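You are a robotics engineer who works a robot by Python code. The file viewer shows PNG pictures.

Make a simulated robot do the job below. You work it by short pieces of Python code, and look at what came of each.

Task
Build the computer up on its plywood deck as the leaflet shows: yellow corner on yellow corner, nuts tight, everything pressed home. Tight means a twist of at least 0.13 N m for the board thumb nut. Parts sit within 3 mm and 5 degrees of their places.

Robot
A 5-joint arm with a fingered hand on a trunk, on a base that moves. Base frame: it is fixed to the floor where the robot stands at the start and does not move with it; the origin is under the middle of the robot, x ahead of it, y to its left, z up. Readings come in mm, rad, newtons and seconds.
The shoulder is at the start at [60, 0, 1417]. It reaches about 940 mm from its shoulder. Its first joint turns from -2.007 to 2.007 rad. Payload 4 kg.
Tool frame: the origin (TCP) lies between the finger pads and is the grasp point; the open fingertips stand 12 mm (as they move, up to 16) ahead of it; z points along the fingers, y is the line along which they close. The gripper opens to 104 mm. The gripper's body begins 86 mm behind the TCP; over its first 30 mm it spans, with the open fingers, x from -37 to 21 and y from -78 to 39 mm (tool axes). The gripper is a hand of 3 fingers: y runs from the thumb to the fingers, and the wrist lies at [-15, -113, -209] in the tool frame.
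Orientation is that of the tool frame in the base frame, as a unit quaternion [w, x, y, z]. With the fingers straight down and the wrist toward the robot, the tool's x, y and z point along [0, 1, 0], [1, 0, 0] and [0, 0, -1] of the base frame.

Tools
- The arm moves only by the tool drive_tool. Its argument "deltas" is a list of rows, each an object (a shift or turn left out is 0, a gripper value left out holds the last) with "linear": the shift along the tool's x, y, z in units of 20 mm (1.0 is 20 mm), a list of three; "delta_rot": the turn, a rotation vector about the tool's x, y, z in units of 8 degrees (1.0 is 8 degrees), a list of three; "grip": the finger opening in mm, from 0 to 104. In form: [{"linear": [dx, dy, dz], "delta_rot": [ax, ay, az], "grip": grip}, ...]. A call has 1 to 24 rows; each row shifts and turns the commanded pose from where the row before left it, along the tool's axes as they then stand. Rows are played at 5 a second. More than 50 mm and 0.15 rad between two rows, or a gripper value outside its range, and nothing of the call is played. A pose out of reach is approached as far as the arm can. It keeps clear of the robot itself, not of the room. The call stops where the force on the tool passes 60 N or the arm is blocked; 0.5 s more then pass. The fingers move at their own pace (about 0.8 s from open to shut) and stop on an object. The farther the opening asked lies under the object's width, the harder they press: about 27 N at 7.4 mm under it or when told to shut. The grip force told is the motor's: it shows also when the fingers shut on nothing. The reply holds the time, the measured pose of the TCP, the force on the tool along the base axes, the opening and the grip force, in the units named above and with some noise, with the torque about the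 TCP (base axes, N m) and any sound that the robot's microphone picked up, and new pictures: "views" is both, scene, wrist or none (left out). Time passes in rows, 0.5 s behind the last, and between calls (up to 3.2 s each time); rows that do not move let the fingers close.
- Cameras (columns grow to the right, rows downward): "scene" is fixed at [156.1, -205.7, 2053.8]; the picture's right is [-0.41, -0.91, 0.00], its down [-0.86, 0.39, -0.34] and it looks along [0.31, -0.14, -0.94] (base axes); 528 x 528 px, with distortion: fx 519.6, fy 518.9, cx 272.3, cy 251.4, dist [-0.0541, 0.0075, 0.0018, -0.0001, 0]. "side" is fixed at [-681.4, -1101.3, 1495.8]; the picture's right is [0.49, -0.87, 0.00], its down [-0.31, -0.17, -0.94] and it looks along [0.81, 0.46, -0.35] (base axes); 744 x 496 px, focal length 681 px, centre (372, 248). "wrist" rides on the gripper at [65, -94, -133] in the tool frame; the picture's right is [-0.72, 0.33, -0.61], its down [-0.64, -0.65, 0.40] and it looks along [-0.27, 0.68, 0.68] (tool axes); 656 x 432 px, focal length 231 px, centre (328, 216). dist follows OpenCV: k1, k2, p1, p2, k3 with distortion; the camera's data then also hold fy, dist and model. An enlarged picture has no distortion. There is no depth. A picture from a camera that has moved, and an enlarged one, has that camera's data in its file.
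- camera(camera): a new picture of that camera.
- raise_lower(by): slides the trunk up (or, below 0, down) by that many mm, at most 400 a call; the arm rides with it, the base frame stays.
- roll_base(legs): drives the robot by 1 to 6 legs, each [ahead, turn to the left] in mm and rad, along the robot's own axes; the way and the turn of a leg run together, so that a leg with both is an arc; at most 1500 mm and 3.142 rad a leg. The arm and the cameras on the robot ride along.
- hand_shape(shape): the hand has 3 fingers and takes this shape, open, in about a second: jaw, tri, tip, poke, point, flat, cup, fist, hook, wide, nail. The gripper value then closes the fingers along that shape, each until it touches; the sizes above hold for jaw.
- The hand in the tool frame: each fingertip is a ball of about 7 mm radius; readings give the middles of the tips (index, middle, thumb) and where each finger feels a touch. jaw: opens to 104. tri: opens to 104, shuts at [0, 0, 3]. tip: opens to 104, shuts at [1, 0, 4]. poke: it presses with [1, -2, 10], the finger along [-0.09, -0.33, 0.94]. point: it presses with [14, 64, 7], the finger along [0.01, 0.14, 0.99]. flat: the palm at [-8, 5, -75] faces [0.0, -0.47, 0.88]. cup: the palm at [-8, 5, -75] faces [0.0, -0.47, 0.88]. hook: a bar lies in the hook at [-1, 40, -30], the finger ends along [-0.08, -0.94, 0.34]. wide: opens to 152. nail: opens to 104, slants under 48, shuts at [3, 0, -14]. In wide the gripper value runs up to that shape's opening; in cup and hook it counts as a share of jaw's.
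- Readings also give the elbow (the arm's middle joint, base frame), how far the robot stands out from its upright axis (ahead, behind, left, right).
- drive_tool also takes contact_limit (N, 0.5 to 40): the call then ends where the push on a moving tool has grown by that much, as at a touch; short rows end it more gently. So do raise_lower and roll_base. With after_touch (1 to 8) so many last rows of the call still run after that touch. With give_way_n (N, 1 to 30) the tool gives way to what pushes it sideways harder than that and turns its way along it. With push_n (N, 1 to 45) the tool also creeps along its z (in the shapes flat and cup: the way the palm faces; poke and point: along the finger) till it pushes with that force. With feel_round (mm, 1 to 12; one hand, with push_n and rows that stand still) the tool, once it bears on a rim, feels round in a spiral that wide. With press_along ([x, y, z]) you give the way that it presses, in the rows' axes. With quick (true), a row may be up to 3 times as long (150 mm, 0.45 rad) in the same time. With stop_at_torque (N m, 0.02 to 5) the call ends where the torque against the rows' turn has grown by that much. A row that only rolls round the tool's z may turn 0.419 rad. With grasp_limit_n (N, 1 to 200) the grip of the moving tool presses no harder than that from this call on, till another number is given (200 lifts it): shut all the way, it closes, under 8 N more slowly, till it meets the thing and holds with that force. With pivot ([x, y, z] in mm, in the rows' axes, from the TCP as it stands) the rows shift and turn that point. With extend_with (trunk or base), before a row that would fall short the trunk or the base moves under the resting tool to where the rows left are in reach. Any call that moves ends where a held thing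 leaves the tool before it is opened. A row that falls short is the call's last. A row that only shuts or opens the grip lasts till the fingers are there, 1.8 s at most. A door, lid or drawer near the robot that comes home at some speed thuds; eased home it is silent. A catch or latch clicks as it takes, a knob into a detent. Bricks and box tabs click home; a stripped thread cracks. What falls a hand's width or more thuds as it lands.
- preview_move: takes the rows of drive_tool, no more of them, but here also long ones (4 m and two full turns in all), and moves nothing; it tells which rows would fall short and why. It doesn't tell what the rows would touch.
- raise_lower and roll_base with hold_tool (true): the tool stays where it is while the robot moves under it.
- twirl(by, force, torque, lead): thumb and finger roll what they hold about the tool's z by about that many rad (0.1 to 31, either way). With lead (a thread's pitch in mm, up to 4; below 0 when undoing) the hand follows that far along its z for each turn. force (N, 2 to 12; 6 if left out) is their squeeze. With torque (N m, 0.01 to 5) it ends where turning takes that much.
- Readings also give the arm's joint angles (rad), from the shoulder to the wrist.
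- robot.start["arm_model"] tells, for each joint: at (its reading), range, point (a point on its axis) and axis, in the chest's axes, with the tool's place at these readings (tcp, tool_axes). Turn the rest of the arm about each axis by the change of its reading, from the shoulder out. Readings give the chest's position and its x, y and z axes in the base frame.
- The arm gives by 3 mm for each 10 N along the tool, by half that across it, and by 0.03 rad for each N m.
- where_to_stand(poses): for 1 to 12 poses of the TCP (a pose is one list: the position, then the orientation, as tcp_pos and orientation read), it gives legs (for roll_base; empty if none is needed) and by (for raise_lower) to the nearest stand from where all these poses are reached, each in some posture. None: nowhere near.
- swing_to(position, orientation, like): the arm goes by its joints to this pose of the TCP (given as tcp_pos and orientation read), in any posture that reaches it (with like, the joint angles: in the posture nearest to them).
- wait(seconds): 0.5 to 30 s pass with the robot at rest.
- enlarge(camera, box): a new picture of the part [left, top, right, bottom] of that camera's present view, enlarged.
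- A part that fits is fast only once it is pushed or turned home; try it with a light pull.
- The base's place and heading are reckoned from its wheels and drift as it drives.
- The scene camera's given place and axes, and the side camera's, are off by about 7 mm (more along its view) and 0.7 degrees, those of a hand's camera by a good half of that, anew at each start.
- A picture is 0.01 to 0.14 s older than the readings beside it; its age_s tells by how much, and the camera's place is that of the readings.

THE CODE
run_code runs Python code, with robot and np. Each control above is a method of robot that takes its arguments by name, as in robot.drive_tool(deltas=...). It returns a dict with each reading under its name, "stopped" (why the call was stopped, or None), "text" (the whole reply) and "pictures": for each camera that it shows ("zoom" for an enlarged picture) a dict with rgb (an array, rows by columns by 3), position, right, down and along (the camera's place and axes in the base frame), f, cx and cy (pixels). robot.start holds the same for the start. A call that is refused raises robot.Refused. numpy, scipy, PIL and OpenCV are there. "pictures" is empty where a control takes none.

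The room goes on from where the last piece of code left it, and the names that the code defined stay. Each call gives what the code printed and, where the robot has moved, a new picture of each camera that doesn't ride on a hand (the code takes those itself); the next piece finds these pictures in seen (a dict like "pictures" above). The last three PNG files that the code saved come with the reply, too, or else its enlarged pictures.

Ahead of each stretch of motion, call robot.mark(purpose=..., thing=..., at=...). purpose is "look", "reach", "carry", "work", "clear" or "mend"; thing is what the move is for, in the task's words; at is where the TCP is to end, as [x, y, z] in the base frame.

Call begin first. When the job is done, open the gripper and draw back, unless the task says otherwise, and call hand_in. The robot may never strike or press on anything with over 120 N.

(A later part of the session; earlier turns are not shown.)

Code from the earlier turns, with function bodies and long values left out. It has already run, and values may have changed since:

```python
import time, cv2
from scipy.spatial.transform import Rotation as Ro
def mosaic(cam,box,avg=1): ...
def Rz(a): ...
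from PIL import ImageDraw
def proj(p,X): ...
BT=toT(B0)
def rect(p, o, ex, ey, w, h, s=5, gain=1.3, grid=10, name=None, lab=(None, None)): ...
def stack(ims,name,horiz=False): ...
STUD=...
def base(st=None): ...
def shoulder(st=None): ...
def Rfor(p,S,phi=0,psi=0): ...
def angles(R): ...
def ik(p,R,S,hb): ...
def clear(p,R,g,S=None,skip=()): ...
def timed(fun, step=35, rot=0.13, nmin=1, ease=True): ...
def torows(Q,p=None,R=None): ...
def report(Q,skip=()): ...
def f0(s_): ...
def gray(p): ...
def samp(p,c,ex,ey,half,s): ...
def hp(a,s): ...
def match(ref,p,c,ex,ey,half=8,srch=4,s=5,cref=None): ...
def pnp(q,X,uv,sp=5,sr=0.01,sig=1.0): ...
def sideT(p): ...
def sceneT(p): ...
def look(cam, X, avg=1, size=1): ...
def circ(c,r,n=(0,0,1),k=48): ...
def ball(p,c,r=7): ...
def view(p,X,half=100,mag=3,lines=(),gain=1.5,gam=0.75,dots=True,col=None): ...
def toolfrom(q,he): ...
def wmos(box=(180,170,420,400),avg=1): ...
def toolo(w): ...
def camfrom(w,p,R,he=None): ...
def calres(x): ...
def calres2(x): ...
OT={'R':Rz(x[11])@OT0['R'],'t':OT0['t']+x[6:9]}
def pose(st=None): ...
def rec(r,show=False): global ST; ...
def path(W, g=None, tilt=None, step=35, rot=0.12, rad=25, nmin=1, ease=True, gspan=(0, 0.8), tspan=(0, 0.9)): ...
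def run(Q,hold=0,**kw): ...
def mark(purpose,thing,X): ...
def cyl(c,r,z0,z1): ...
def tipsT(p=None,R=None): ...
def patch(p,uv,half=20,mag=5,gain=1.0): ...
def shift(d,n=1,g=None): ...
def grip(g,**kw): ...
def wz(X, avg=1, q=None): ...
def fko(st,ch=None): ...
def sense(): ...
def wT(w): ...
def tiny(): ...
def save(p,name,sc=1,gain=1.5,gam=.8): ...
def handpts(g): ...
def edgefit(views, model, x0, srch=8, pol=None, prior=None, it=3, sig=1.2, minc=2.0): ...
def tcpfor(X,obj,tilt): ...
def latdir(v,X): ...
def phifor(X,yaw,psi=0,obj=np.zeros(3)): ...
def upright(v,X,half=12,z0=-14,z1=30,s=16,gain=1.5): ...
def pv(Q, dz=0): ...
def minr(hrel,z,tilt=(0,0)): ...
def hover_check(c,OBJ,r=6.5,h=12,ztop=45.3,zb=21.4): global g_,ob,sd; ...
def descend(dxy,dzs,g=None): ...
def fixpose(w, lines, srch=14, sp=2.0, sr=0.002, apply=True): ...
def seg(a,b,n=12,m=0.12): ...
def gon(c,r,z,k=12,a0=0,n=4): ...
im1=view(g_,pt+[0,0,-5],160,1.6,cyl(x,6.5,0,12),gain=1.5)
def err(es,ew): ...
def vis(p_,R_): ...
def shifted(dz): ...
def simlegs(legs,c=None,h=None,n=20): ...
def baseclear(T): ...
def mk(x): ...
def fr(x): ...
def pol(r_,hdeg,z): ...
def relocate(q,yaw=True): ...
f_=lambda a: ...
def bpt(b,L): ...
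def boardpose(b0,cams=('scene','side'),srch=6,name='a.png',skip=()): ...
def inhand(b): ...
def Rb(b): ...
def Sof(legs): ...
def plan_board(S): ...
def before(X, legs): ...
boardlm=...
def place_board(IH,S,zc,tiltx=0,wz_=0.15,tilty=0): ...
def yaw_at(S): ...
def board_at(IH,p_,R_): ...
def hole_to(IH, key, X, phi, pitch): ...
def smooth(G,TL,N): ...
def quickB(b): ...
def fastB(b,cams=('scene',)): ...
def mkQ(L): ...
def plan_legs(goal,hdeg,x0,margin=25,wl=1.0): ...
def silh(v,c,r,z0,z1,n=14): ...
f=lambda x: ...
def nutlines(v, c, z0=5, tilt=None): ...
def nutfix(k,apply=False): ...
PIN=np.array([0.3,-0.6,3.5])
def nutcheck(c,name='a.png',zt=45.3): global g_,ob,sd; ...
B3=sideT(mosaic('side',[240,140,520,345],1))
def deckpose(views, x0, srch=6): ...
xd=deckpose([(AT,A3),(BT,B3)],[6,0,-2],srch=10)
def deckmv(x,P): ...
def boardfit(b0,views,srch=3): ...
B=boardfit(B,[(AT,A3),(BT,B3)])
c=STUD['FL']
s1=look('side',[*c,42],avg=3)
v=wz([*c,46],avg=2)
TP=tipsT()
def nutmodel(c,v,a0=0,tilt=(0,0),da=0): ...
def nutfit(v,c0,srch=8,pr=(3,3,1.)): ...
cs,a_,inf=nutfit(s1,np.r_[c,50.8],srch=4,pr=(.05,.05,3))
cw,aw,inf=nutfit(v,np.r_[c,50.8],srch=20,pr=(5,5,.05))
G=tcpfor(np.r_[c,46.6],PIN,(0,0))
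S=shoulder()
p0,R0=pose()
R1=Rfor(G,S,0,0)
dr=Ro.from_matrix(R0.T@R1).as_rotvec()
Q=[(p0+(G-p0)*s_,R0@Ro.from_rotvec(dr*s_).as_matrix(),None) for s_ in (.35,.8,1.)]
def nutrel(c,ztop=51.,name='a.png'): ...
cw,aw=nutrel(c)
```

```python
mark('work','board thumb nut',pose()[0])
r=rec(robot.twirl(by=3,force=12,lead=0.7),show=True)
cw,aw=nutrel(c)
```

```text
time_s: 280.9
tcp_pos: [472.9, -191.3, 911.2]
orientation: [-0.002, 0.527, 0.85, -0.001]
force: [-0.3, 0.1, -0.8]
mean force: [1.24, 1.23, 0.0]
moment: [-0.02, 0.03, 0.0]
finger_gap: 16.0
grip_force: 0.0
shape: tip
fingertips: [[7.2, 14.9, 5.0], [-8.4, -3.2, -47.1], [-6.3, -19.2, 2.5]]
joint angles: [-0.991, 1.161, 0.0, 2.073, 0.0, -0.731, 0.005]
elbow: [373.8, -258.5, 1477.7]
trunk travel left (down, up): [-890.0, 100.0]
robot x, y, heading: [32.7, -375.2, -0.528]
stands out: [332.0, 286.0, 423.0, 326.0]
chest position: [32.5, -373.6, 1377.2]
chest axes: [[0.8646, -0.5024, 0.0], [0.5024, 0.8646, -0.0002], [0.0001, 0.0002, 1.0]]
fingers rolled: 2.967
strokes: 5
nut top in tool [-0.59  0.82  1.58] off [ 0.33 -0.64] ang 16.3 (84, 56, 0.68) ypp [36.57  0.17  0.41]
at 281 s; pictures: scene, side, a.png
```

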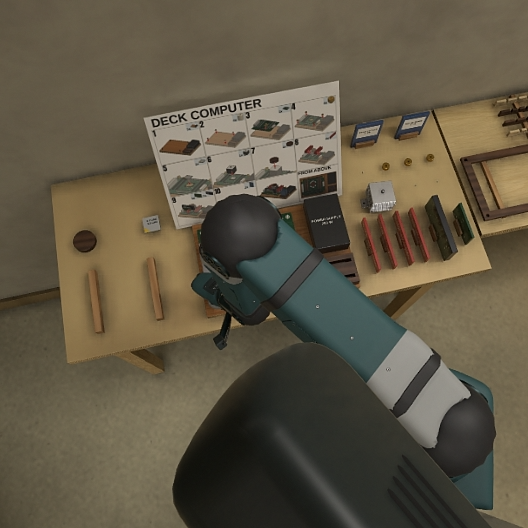

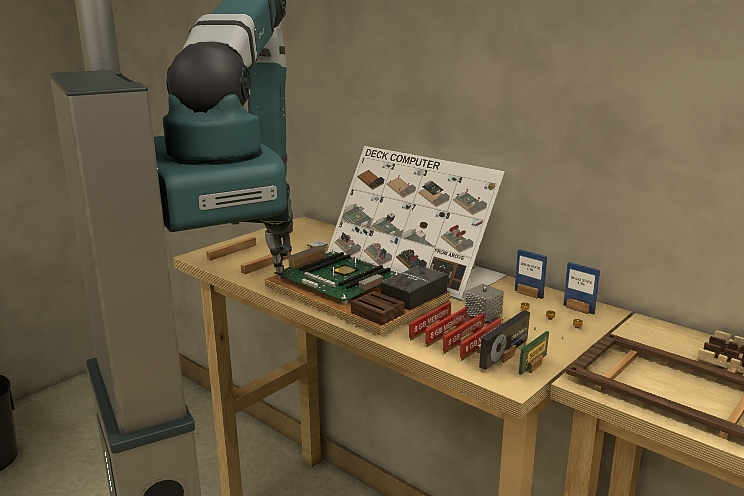

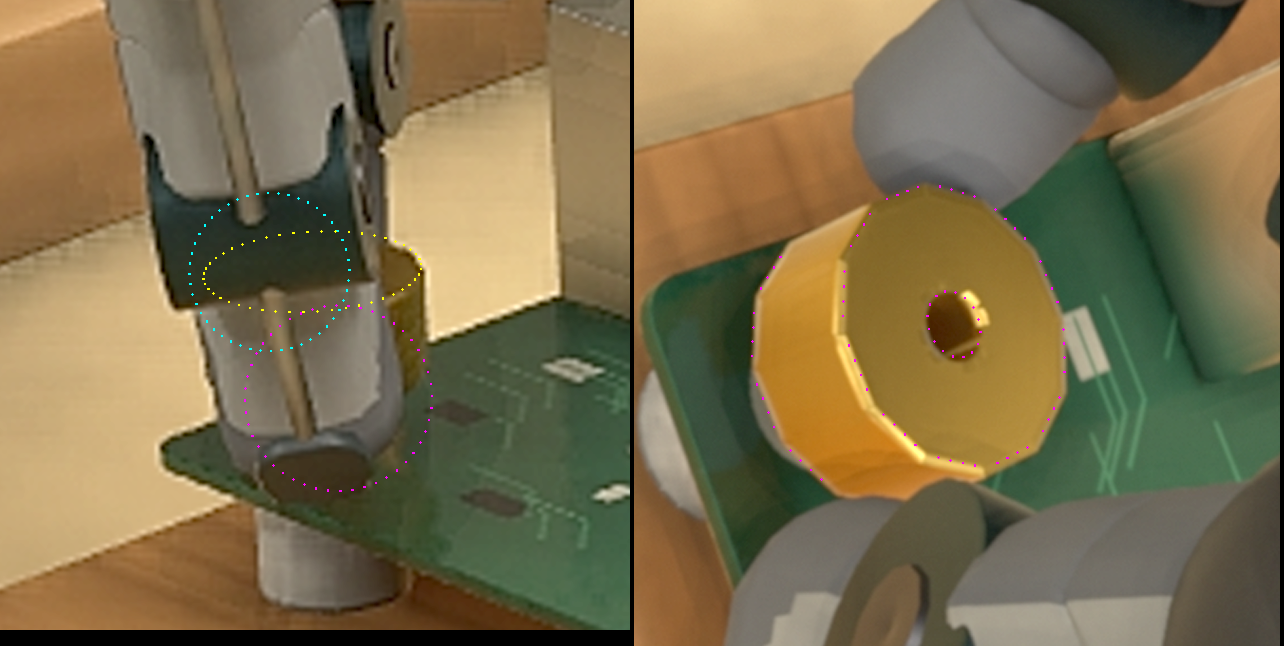

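```python
print(pose()[0])
r=rec(robot.twirl(by=7,force=12,lead=0.7),show=True)
cw,aw=nutrel(c,50.5)
```

```text
[  58.09 -353.73   50.2 ]
time_s: 291.8
tcp_pos: [472.6, -191.5, 910.7]
orientation: [-0.002, 0.527, 0.85, -0.001]
force: [0.6, -0.5, -1.0]
mean force: [0.54, -0.31, 0.11]
moment: [-0.01, -0.03, -0.01]
finger_gap: 23.9
grip_force: 0.0
shape: tip
fingertips: [[-0.3, 18.2, 4.3], [-7.9, -4.4, -47.4], [-0.1, -20.3, 1.8]]
joint angles: [-0.991, 1.161, 0.0, 2.073, 0.0, -0.733, 0.005]
elbow: [377.8, -257.0, 1477.1]
trunk travel left (down, up): [-890.0, 100.0]
robot x, y, heading: [32.7, -375.2, -0.528]
stands out: [332.0, 286.0, 422.0, 326.0]
chest position: [32.5, -373.6, 1377.2]
chest axes: [[0.8646, -0.5024, 0.0], [0.5024, 0.8646, -0.0002], [0.0001, 0.0002, 1.0]]
fingers rolled: 2.845
strokes: 4
stopped: it turns too hard, or the strokes slip, at about 0.09 N m
nut top in tool [-0.01  0.06 -0.07] off [-0.28 -0.36] ang 17.3 (75, 49, 0.86) ypp [36.57  0.17  0.3 ]
at 292 s; pictures: scene, side, a.png
```

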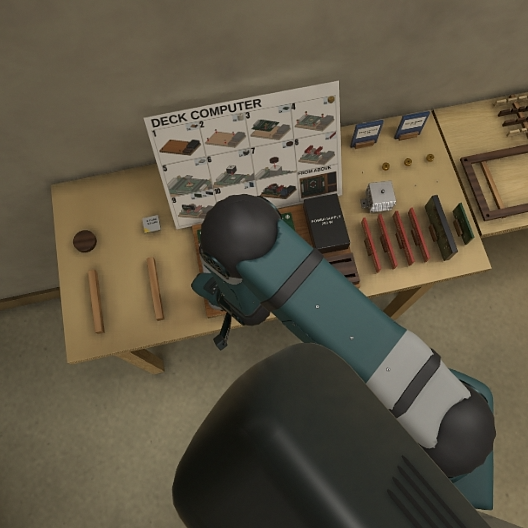

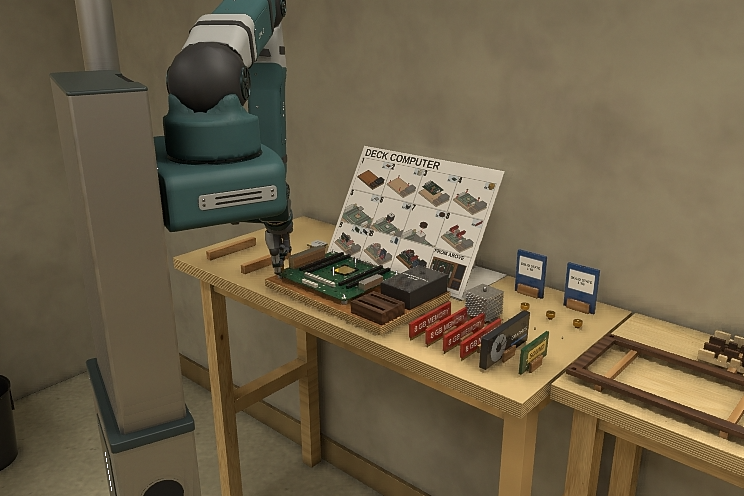

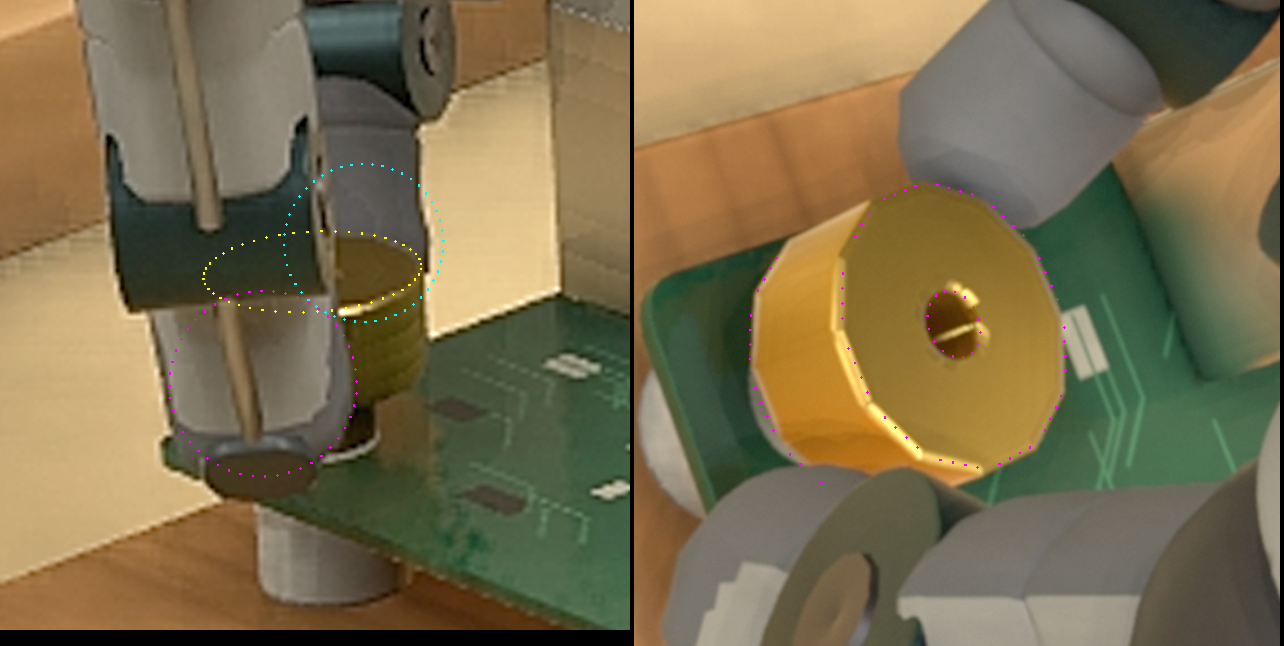

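```python
PV=np.array([0,0,3.5])
def tiltQ(dphis,g=None,dz=0,dxy=(0,0)):
    p0,R0=pose();S=shoulder();a0=angles(R0)[1:];dR=Rfor(p0,S,*a0).T@R0;X=p0+R0@PV;Q=[]
    for i,d in enumerate(dphis):
        t_=(a0[0]+np.radians(d),a0[1]);k=(i+1)/len(dphis);p_=tcpfor(X+k*np.r_[dxy,dz],dR@PV,t_);Q.append((p_,Rfor(p_,S,*t_)@dR,g))
    return Q
def mom(r): print('   M',(OT['R']@np.array(r['moment'])).round(2),'tips',r['fingertips'][0],r['fingertips'][2],'pivot',pose()[0]+pose()[1]@PV)
r=grip(0,grasp_limit_n=200);mom(r)
r=run(tiltQ([2,4,6]),hold=2,stop_at_torque=0.2);mom(r)
cw,aw=nutrel(c,50.5)
```

```text
T [  59.24 -353.53   50.32] ypp [36.5   0.17  0.18] F [2.21 0.7  0.1 ] gap 10.1 gf 27.3 mean force: [0.86, 0.28, 0.04] touch: [[0.9, 8.7, 4.1], -, [1.3, -9.3, 3.1]]
   M [ 0.02  0.   -0.11] tips [-1.0, 12.7, 4.1] [2.4, -14.4, 2.9] pivot [  59.22 -353.53   46.82]
T [  58.74 -353.71   50.15] ypp [27.96  6.08  0.15] F [-0.48  1.54  0.3 ] gap 9.4 gf 26.9 mean force: [0.07, 1.84, 0.34] touch: [[0.8, 8.3, 3.8], -, [-0.5, -8.9, 3.1]]
   M [-0.01 -0.02 -0.01] tips [1.6, 12.1, 3.8] [-1.7, -13.7, 2.8] pivot [  58.56 -353.39   46.67]
nut top in tool [ 0.32 -0.54 -0.31] off [-0.63 -0.62] ang 15.0 (60, 35, 1.09) ypp [27.96  6.08  0.15]
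at 294 s; pictures: scene, side, a.png
```

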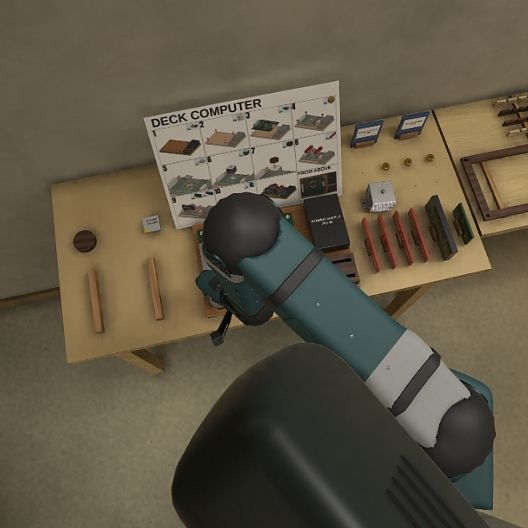

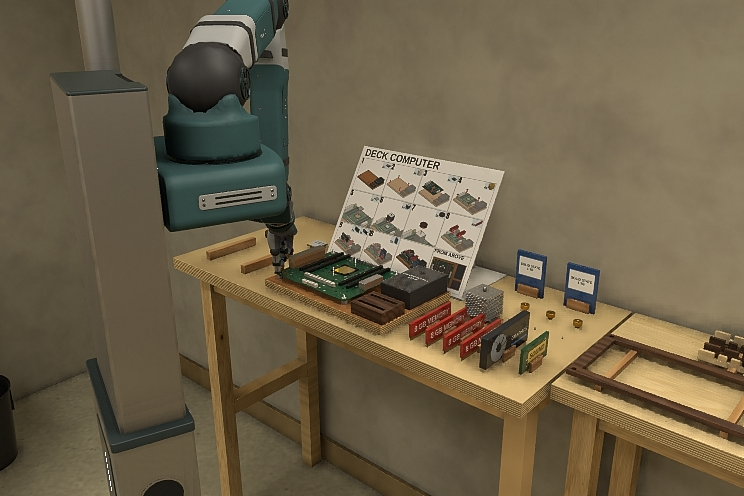

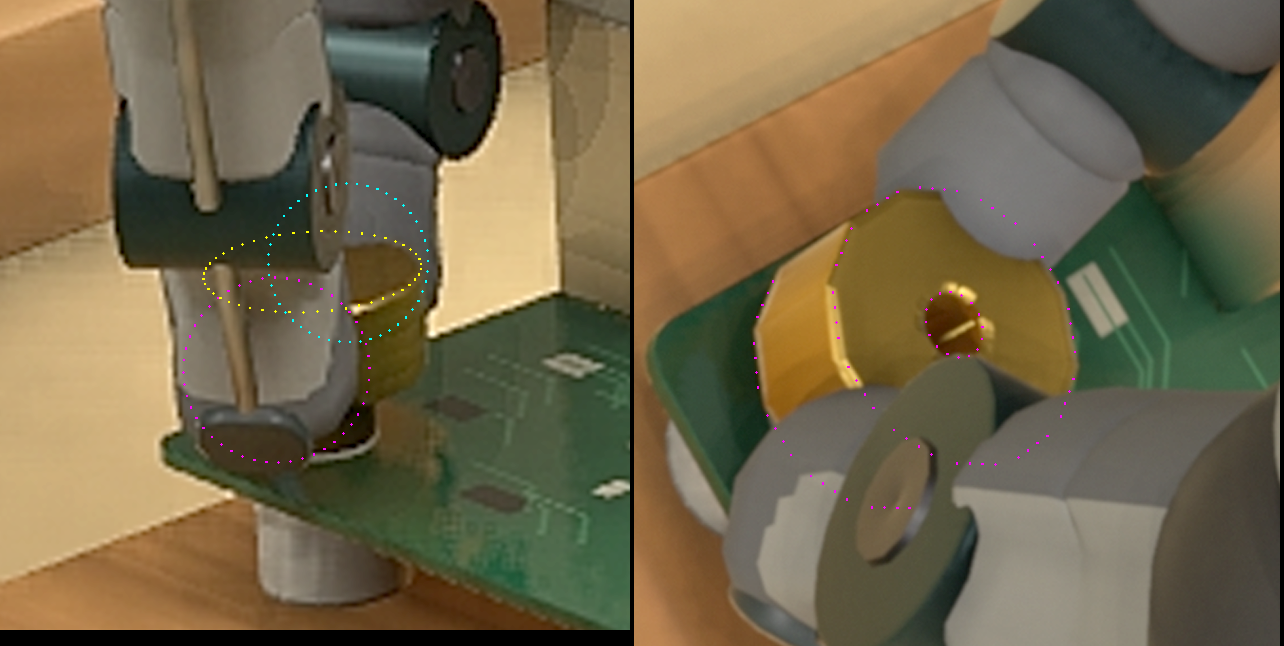

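```python
r=run(tiltQ([2.5,5,7.5]),hold=2,stop_at_torque=0.2);mom(r)
cw,aw=nutrel(c,50.5)
print([k for k in robot.camera(camera='wrist')])
```

```text
T [  59.29 -353.41   50.27] ypp [17.78 13.63  0.1 ] F [-0.6   2.23  0.9 ] gap 9.3 gf 27.6 mean force: [0.59, 3.02, 1.13] touch: [[1.4, 7.4, 3.9], -, [-2.3, -8.9, 3.4]]
   M [-0.03 -0.02  0.05] tips [1.6, 12.1, 3.8] [-1.8, -12.8, 1.6] pivot [  59.03 -352.62   46.87]
nut top in tool [ 0.18 -0.5  -0.19] off [ 0.01 -0.35] ang 14.3 (61, 38, 0.95) ypp [17.78 13.63  0.1 ]
['stopped', 'text', 'taken', 'pictures']
at 296 s; pictures: scene, side, a.png
```

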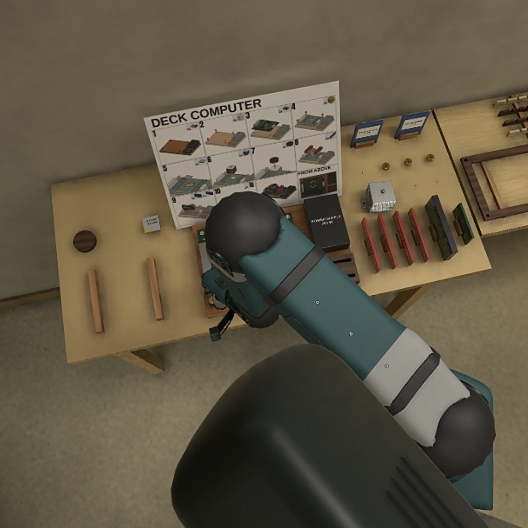

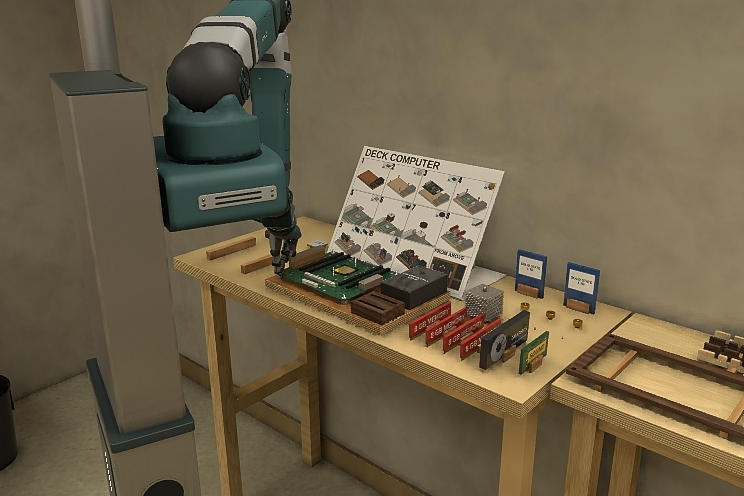

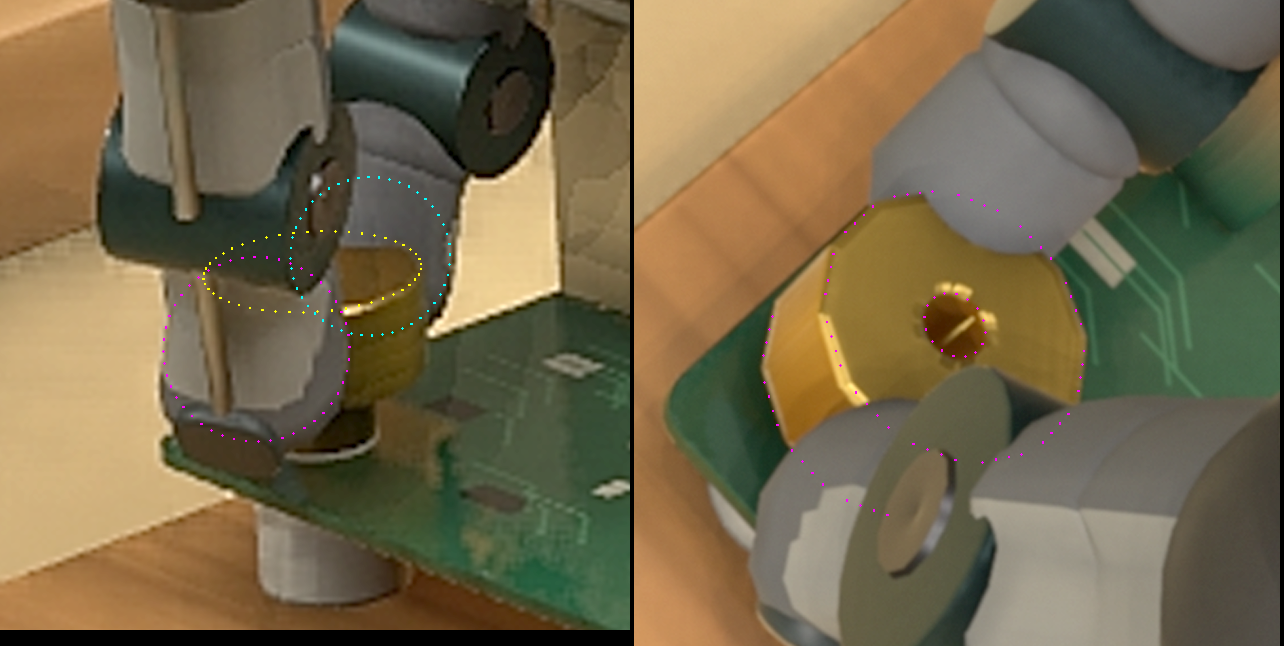

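```python
r=run(tiltQ([3.5,7],dxy=(.1,.3)),stop_at_torque=0.16);mom(r)
cw,aw=nutrel(c,50.5)
```

```text
T [  58.63 -353.06   49.71] ypp [ 9.62 20.54  0.28] F [0.71 1.14 2.7 ] gap 9.2 gf 27.5 touch: [[0.9, 9.0, 4.1], -, [-2.5, -8.7, 3.2]]
   M [-0.03 -0.02  0.11] tips [1.6, 12.1, 3.8] [-2.8, -13.1, 2.0] pivot [  58.4  -351.85   46.44]
nut top in tool [ 0.25 -0.79 -0.75] off [-0.9  -0.13] ang 11.9 (63, 35, 0.97) ypp [ 9.62 20.54  0.28]
at 296 s; pictures: scene, side, a.png
```

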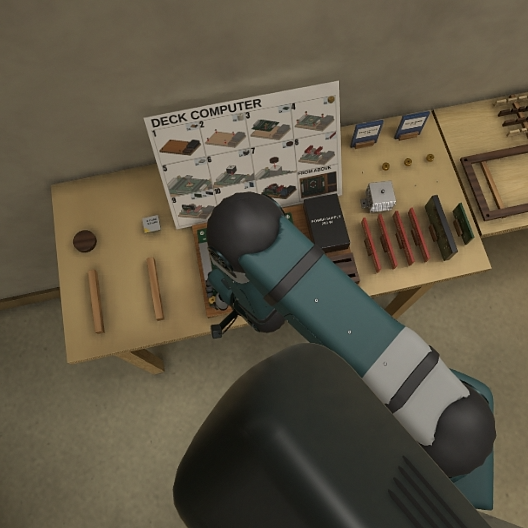

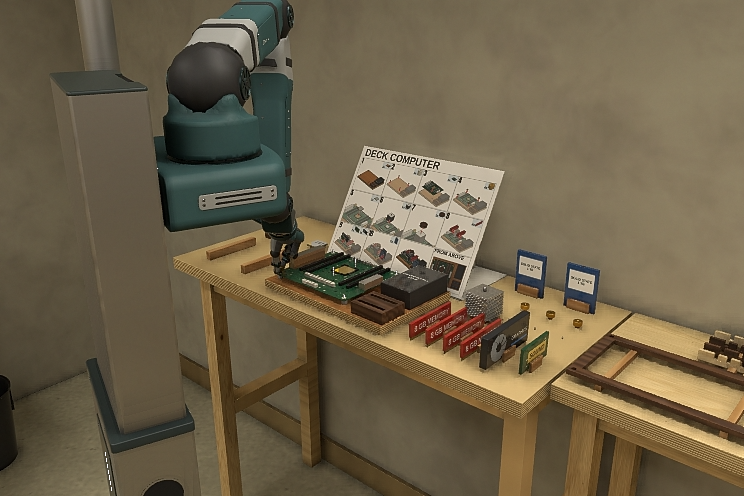

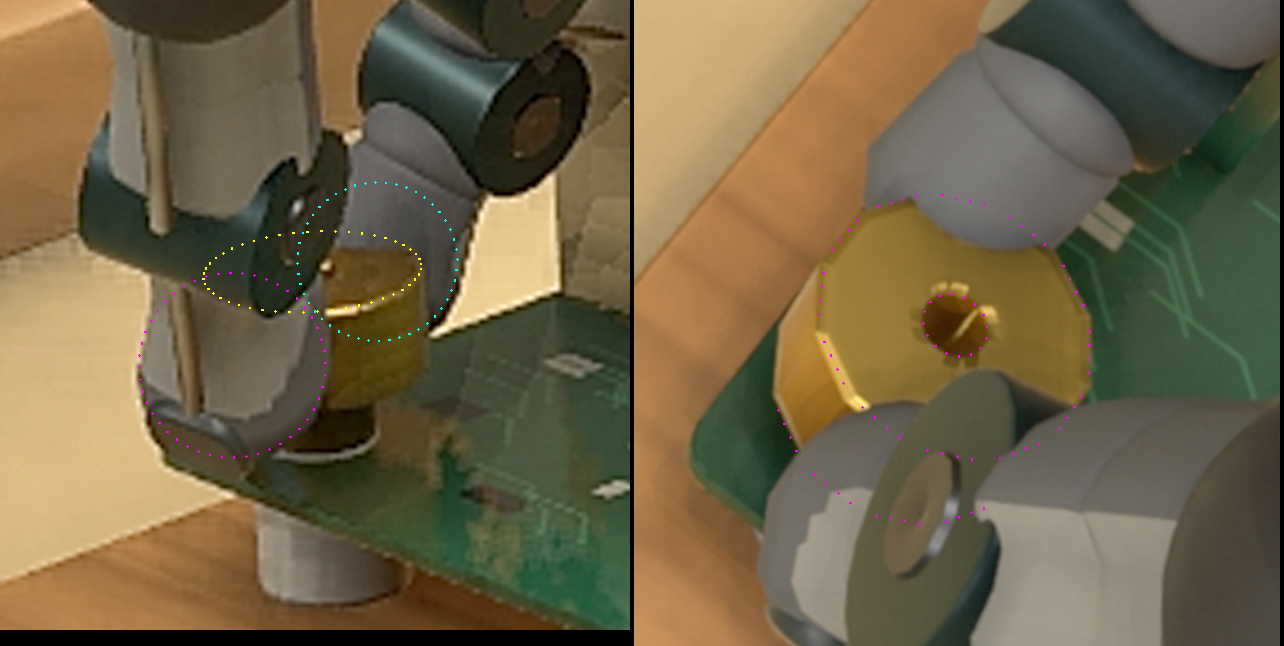

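```python
r=run(tiltQ([3,6],dz=.6),stop_at_torque=0.14);mom(r)
cw,aw=nutrel(c,50.5)
```

```text
T [  58.65 -354.63   50.2 ] ypp [ 3.62 26.55 -0.17] F [-0.04  0.2   1.2 ] gap 9.2 gf 27.2 touch: [[1.5, 8.6, 3.6], -, [-0.1, -9.2, 3.5]]
   M [-0.02 -0.04  0.11] tips [1.6, 12.1, 3.8] [-1.2, -13.1, 2.2] pivot [  58.56 -353.07   47.07]
nut top in tool [ 0.81 -0.04  0.06] off [-0.2 -0.8] ang 15.3 (60, 26, 1.44) ypp [ 3.62 26.55 -0.17]
at 298 s; pictures: scene, side, a.png
```

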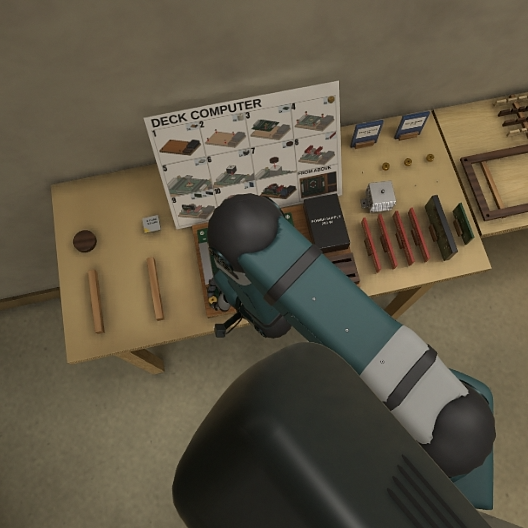

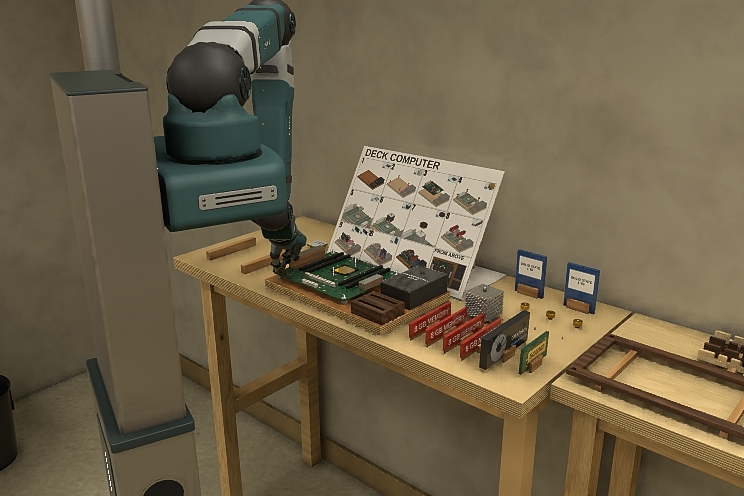

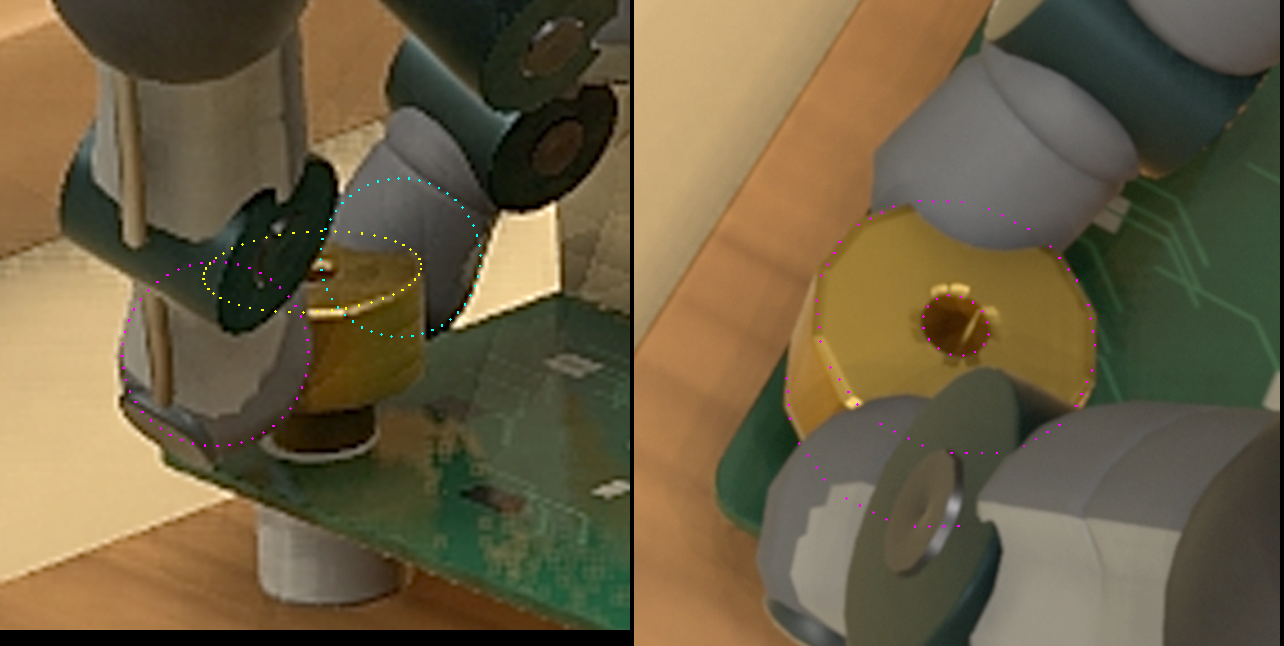

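```python
import os,glob
print(os.getcwd(),len(os.listdir('.')),sorted(os.listdir('.'))[-10:])
print(robot.camera(camera='wrist')['text'])
v=wz([*c,48],avg=3)
im=rect(v,[cw[0]+12,cw[1]+12,cw[2]],(0,-1,0),(-1,0,0),24,24,s=30,grid=0,gain=1.6);d=ImageDraw.Draw(im)
for a in range(0,360,10): d.line([360-330*np.sin(np.radians(a)),360-330*np.cos(np.radians(a)),360-(300 if a%30==0 else 318)*np.sin(np.radians(a)),360-(300 if a%30==0 else 318)*np.cos(np.radians(a))],fill=(255,0,255))
im.save('a.png')
```

```text
/workdir/runs/start0 12 ['.new', '.shown', 'a.png', 'b.png', 'c.png', 'mos0.pkl', 'now.json', 'pics', 'printed.txt', 't.png']
taken
at 298 s; pictures: a.png
```

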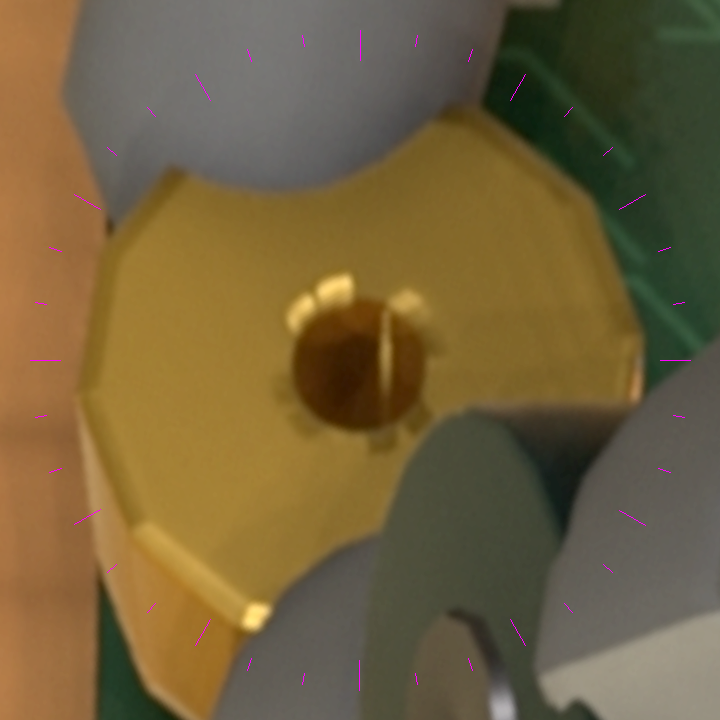

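```python
def nutang(c,ztop=50.5,name=None,cw=None):
    # angle of the nut's corners (deg mod 30) and its middle from the outline of its top
    v=wz([*c,ztop-2],avg=2);im=rect(v,[c[0]+13,c[1]+13,ztop],(0,-1,0),(-1,0,0),26,26,s=20,grid=0,gain=1.4)
    a=np.array(im).astype(np.float32);gold=((a[...,0]-a[...,2])/(a[...,0]+5)>.42)&(a[...,1]/(a[...,0]+1)>.66)&(a[...,1]<a[...,0]*.97)
    G=cv2.GaussianBlur(a,(0,0),1.5);gx=cv2.Sobel(G,cv2.CV_32F,1,0);gy=cv2.Sobel(G,cv2.CV_32F,0,1)
    best=[];th=np.radians(np.arange(0,360,2.))
    near=cv2.dilate(cv2.erode(gold.astype(np.uint8),np.ones((5,5))),np.ones((15,15)))>0
    for a0 in np.arange(0,30,1.):
        nn=np.radians(a0+15)+np.round((th-np.radians(a0+15))/np.radians(30))*np.radians(30);rr=9.0/np.cos(th-nn)
        for dx in np.arange(-2,2.01,.2):
            dy=np.arange(-2,2.01,.2)[:,None]
            u=np.rint((13-dy-rr*np.sin(th))*20).astype(int);w_=np.rint((13-dx-rr*np.cos(th))*20+0*dy).astype(int)
            gn=np.linalg.norm(gx[w_,u]*np.sin(nn)[:,None]+gy[w_,u]*np.cos(nn)[:,None],axis=2);gt=np.linalg.norm(gx[w_,u]*np.cos(nn)[:,None]-gy[w_,u]*np.sin(nn)[:,None],axis=2)
            sc_=(np.minimum(np.maximum(gn-4*gt,0),40)*near[w_,u]).sum(1);j=sc_.argmax();best.append((sc_[j],a0,dx,dy[j,0]))
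    s_,a0,dx,dy=max(best);d=ImageDraw.Draw(im)
    for k in range(12):
        t=np.radians(a0+30*k);x=(13-dy-9.32*np.sin(t))*20;y=(13-dx-9.32*np.cos(t))*20;d.ellipse([x-3,y-3,x+3,y+3],outline=(255,0,255))
    if name: im.save(name)
    print('nut angle',a0,'off',round(dx,1),round(dy,1));return a0,np.array([dx,dy]),im
a0,o_,im0=nutang(c)
ph=np.degrees(angles(pose()[1])[1]);d_=-8.5-ph
r=grip(23)
r=run(tiltQ(d_*np.array([.12,.32,.55,.78,.94,1.])),hold=1)
a0,o_,im1=nutang(c);stack([im0,im1],'b.png',True);cw,aw=nutrel(c,50.5)
```

```text
nut angle 5.0 off -0.2 -0.8
T [  58.36 -356.96   50.85] ypp [ 3.3  26.59 -0.08] F [-1.68 -1.42 -0.3 ] gap 26.6 gf 0.1 mean force: [-1.1, -0.88, -0.12]
Traceback (most recent call last):
  File "code127", line 23, in <module>
    r=run(tiltQ(d_*np.array([.12,.32,.55,.78,.94,1.])),hold=1)
  File "code21", line 46, in run
    r=rec(robot.drive_tool(deltas=rows[i:i+k],**kw))
          ~~~~~~~~~~~~~~~~^^^^^^^^^^^^^^^^^^^^^^^^^
Refused: row 2 steps farther than a row can; nothing moved
at 299 s; pictures: scene, side, 1746_zoom.png, 1747_zoom.png
```

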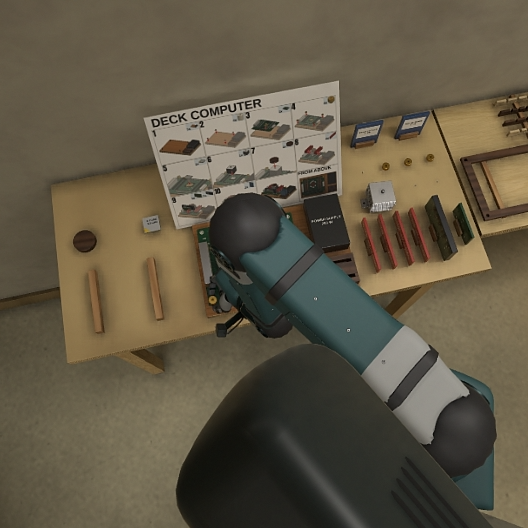

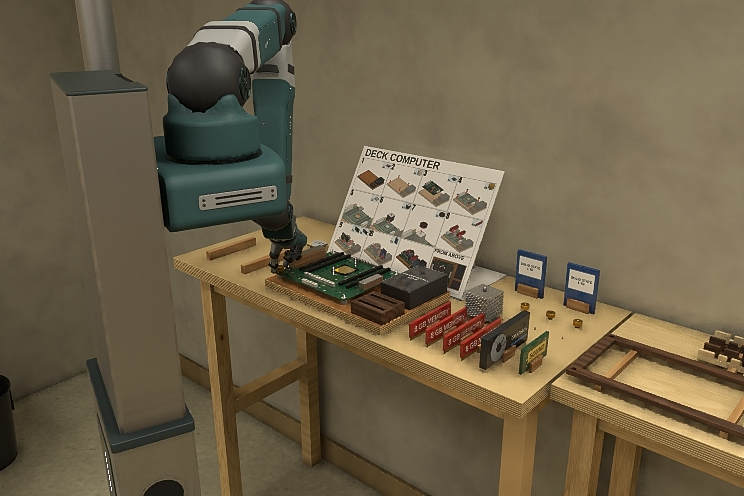

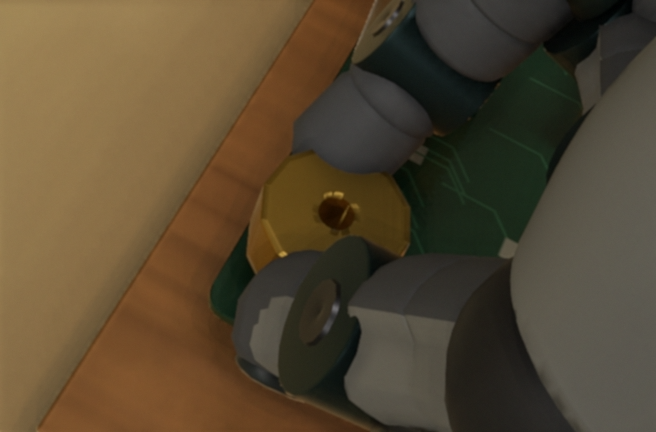

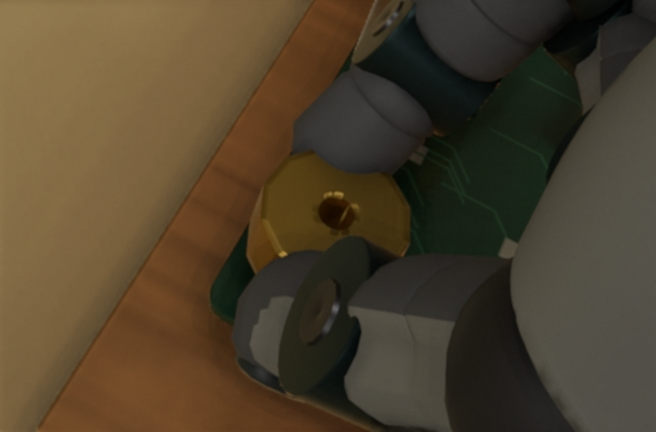

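```python
def windQ(phi1,X1=None,step=4.3,g=None,ease=True):
    p0,R0=pose();S=shoulder();a0=angles(R0)[1:];dR=Rfor(p0,S,*a0).T@R0;X0_=p0+R0@PV;X1=X0_ if X1 is None else np.array(X1,float)
    d=phi1-np.degrees(a0[0]);n=int(np.ceil(abs(d)/step+(.9 if ease else 0)));w=np.ones(n)
    if ease and n>2: w[0]=.6;w[-1]=.5
    Q=[]
    for k in np.cumsum(w)/w.sum():
        t_=(a0[0]+np.radians(d*k),a0[1]);p_=tcpfor(X0_+k*(X1-X0_),dR@PV,t_);Q.append((p_,Rfor(p_,S,*t_)@dR,g))
    return Q
a0,o_,im0=nutang(c)
print(pose()[0]+pose()[1]@PV)
r=run(windQ(-8.5,np.r_[c+o_*.7,47.]),hold=1);mom(r)
a0,o_,im1=nutang(c);stack([im0,im1],'b.png',True);cw,aw=nutrel(c,50.5)
```

```text
nut angle 2.0 off -0.6 -0.2
[  58.28 -355.4    47.72]
T [  58.63 -351.75   49.79] ypp [49.01 -8.27  0.4 ] F [-0.79 -0.14 -0.3 ] gap 24.4 gf 0.0
   M [-0.01  0.01 -0.04] tips [-0.2, 19.0, 4.2] [0.2, -19.3, 2.8] pivot [  59.   -352.1    46.33]
nut angle 3.0 off -2.0 -0.8
nut top in tool [-1.71 -0.64  2.07] off [ 0.95 -0.45] ang 3.3 (72, 46, 0.76) ypp [49.01 -8.27  0.4 ]
at 302 s; pictures: scene, side, b.png, a.png
```

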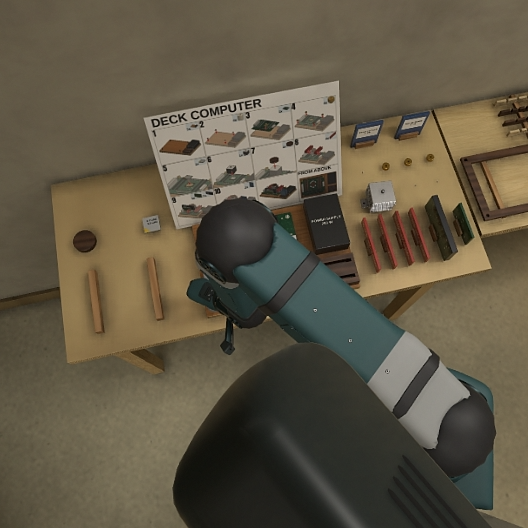

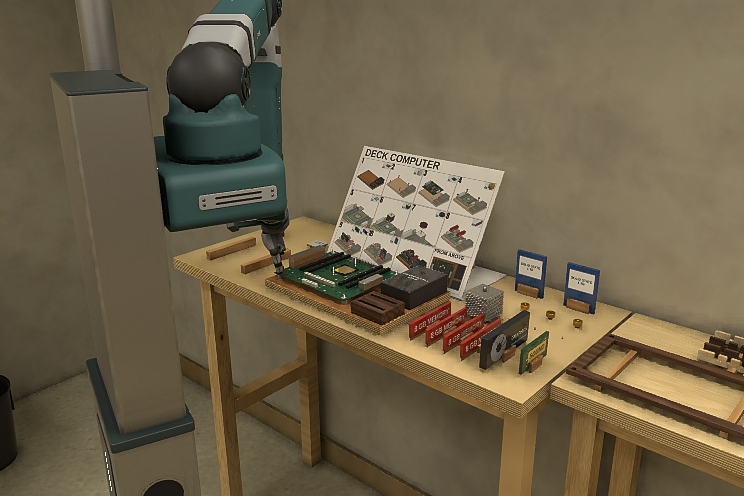

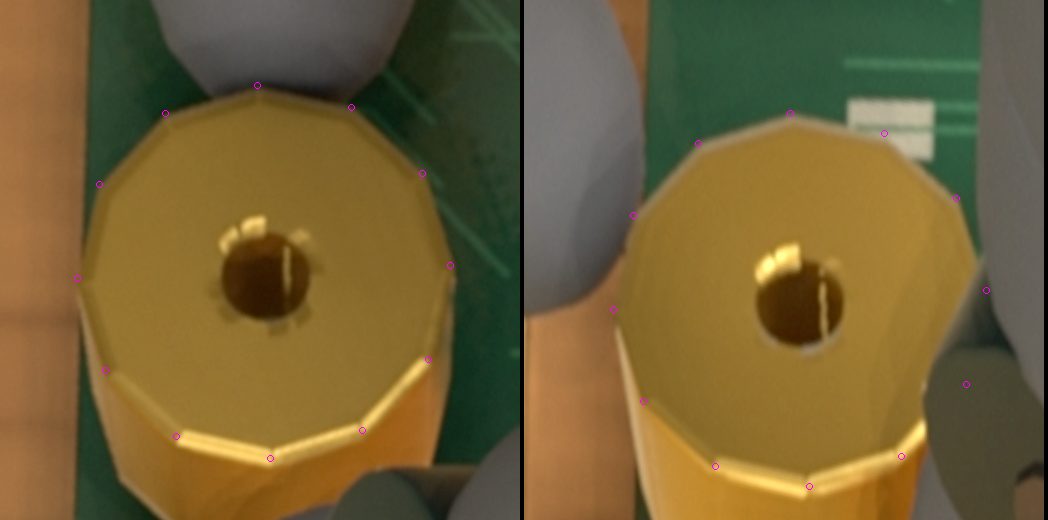

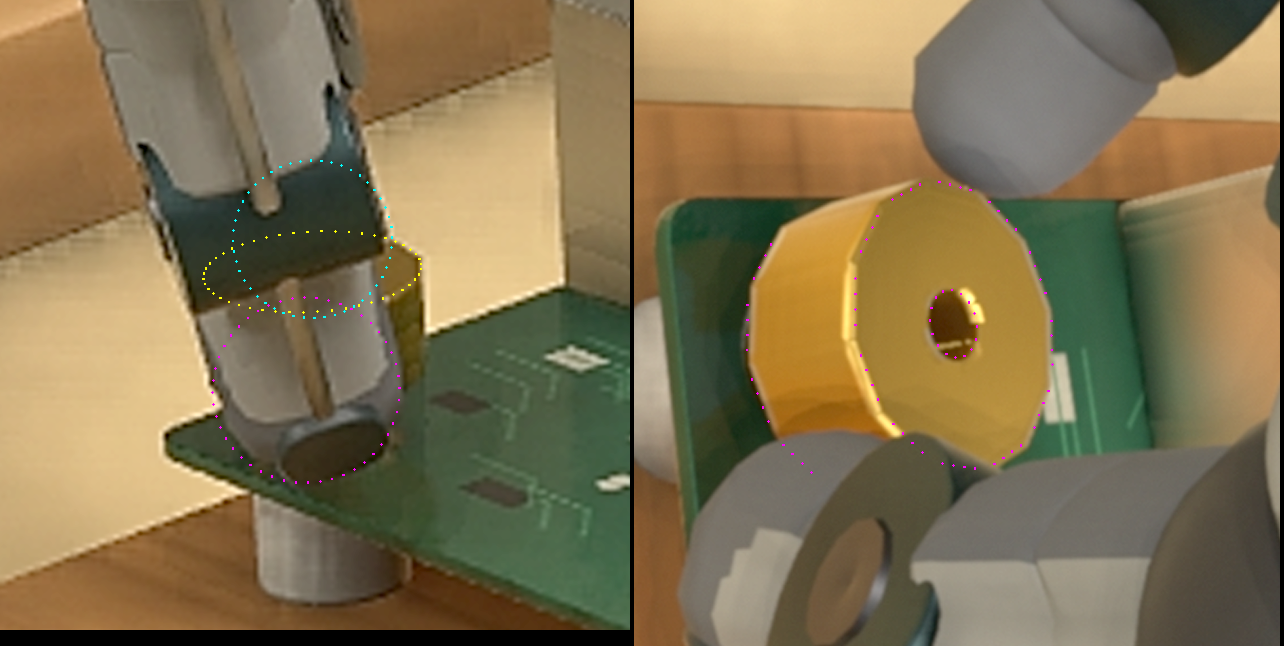

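```python
B4=sideT(mosaic('side',[240,230,440,335],2));gray(B4)
xd2=deckpose([(BT,B4)],xd,srch=4)
o_=[]
for c_,ex,ey,hf,cr,exr,eyr in boardlm(B):
    m=match(B3,B4,c_,ex,ey,hf,4)
    if m and m[0]>.8: o_.append(np.r_[c_[:2],(m[1]-proj(B4,c_))])
print(np.round(o_,1))
stack([upright(v_,[*STUD[k],35.7],half=14,z0=-18,z1=18,s=14) for k in ('FL','FR') for v_ in (B3,B4)],'a.png',True)
```

```text
deck [ 5.44 -3.97 -2.13] -1.2222878609925154 ['psu', 'bay', 'bay2', 'bay3', 'bay4', 'deckFR'] 0.1
[[  53.8 -561.5   -0.8   -1.2]
 [ 228.2 -357.1    0.8   -1. ]
 [ 223.7 -565.1    0.2   -0.8]
 [  62.9 -372.8    0.3   -1.1]
 [  72.8 -378.1    0.6   -1.1]
 [  62.6 -387.8    0.4   -1.2]
 [  62.3 -402.8    0.2   -1.2]
 [  65.1 -412.9    0.1   -1.1]
 [  65.4 -492.9   -0.8   -1.3]
 [  57.2 -502.7   -1.    -1.1]
 [  62.6 -527.9   -1.1   -1.2]
 [  56.3 -540.7   -1.3   -1.2]
 [  69.4 -538.    -1.2   -1.2]
 [  82.3 -541.3   -1.2   -1.2]
 [  80.2 -358.2    0.8   -1.1]
 [ 103.6 -433.7    0.    -1.1]
 [ 110.6 -483.9   -0.2   -1.1]
 [ 128.8 -424.3    0.5   -1.1]
 [ 127.4 -492.2   -0.2   -1.1]
 [ 175.3 -497.3    0.1   -1.1]
 [ 210.5 -488.     0.5   -1.1]
 [ 176.8 -425.3    0.8   -1. ]
 [ 194.  -560.7    4.6   -2.2]
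 [ 141.9 -422.5    0.7   -1. ]]
at 302 s; pictures: a.png
```

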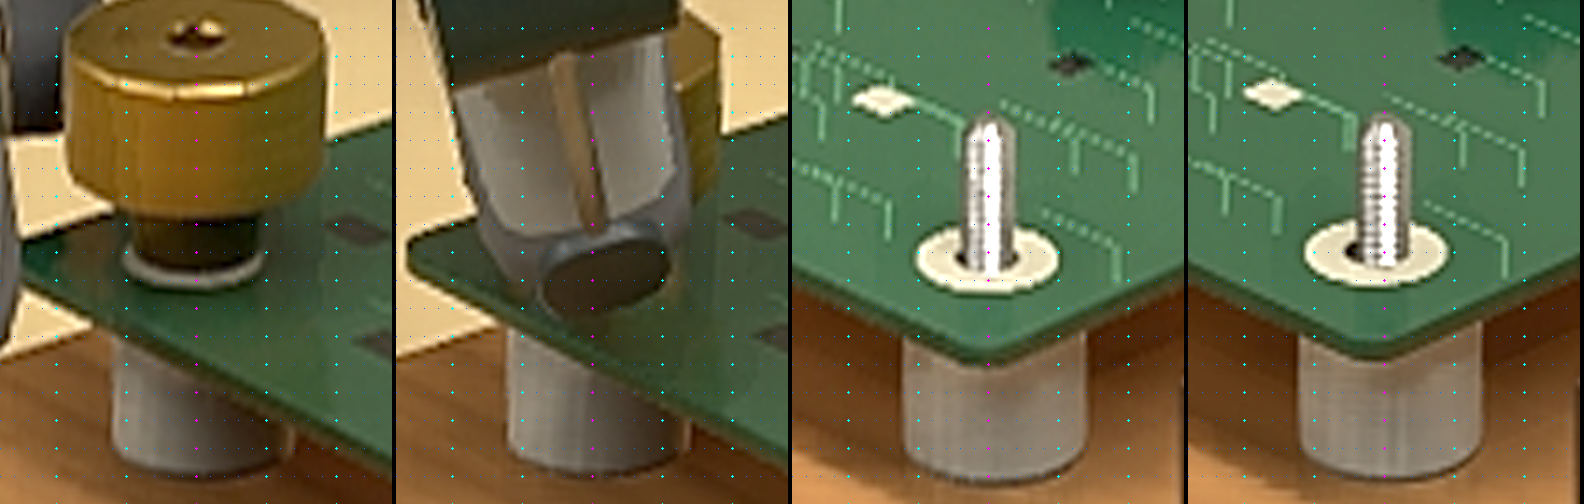

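```python
rows=torows(shift([-.4,-1.3,-.7]))+[{'grip':0.}]
r=rec(robot.drive_tool(deltas=rows));mom(r)
r=run(windQ(27,step=3.2,ease=False),stop_at_torque=0.18);mom(r)
a0,o_,im1=nutang(c,name='b.png');cw,aw=nutrel(c,50.5)
```

```text
T [  58.68 -352.9    48.7 ] ypp [48.9  -8.27  0.4 ] F [ 1.29 -0.38  0.  ] gap 15.5 gf 26.9 touch: [[0.6, 7.9, 4.3], -, [0.5, -9.8, 2.0]]
   M [ 0.02 -0.02 -0.03] tips [1.2, 11.8, 3.2] [0.0, -14.2, 1.8] pivot [  59.05 -353.24   45.23]
T [  62.08 -352.02   51.92] ypp [ 2.88 27.41 -0.19] F [ 3.14 -1.06  4.  ] gap 9.3 gf 27.2 stopped in row 12: the held thing left the tool; the commanded pose is now the measured one
   M [-0.03  0.   -0.02] tips [2.7, -3.1, -0.7] [12.5, 6.9, -4.7] pivot [  62.01 -350.41   48.81]
nut angle 6.0 off 2.0 1.2
nut top in tool [-1.17 -2.67  0.99] off [0.69 0.35] ang 24.0 (40, 17, 1.92) ypp [ 2.88 27.41 -0.19]
at 308 s; pictures: scene, side, b.png, a.png
```

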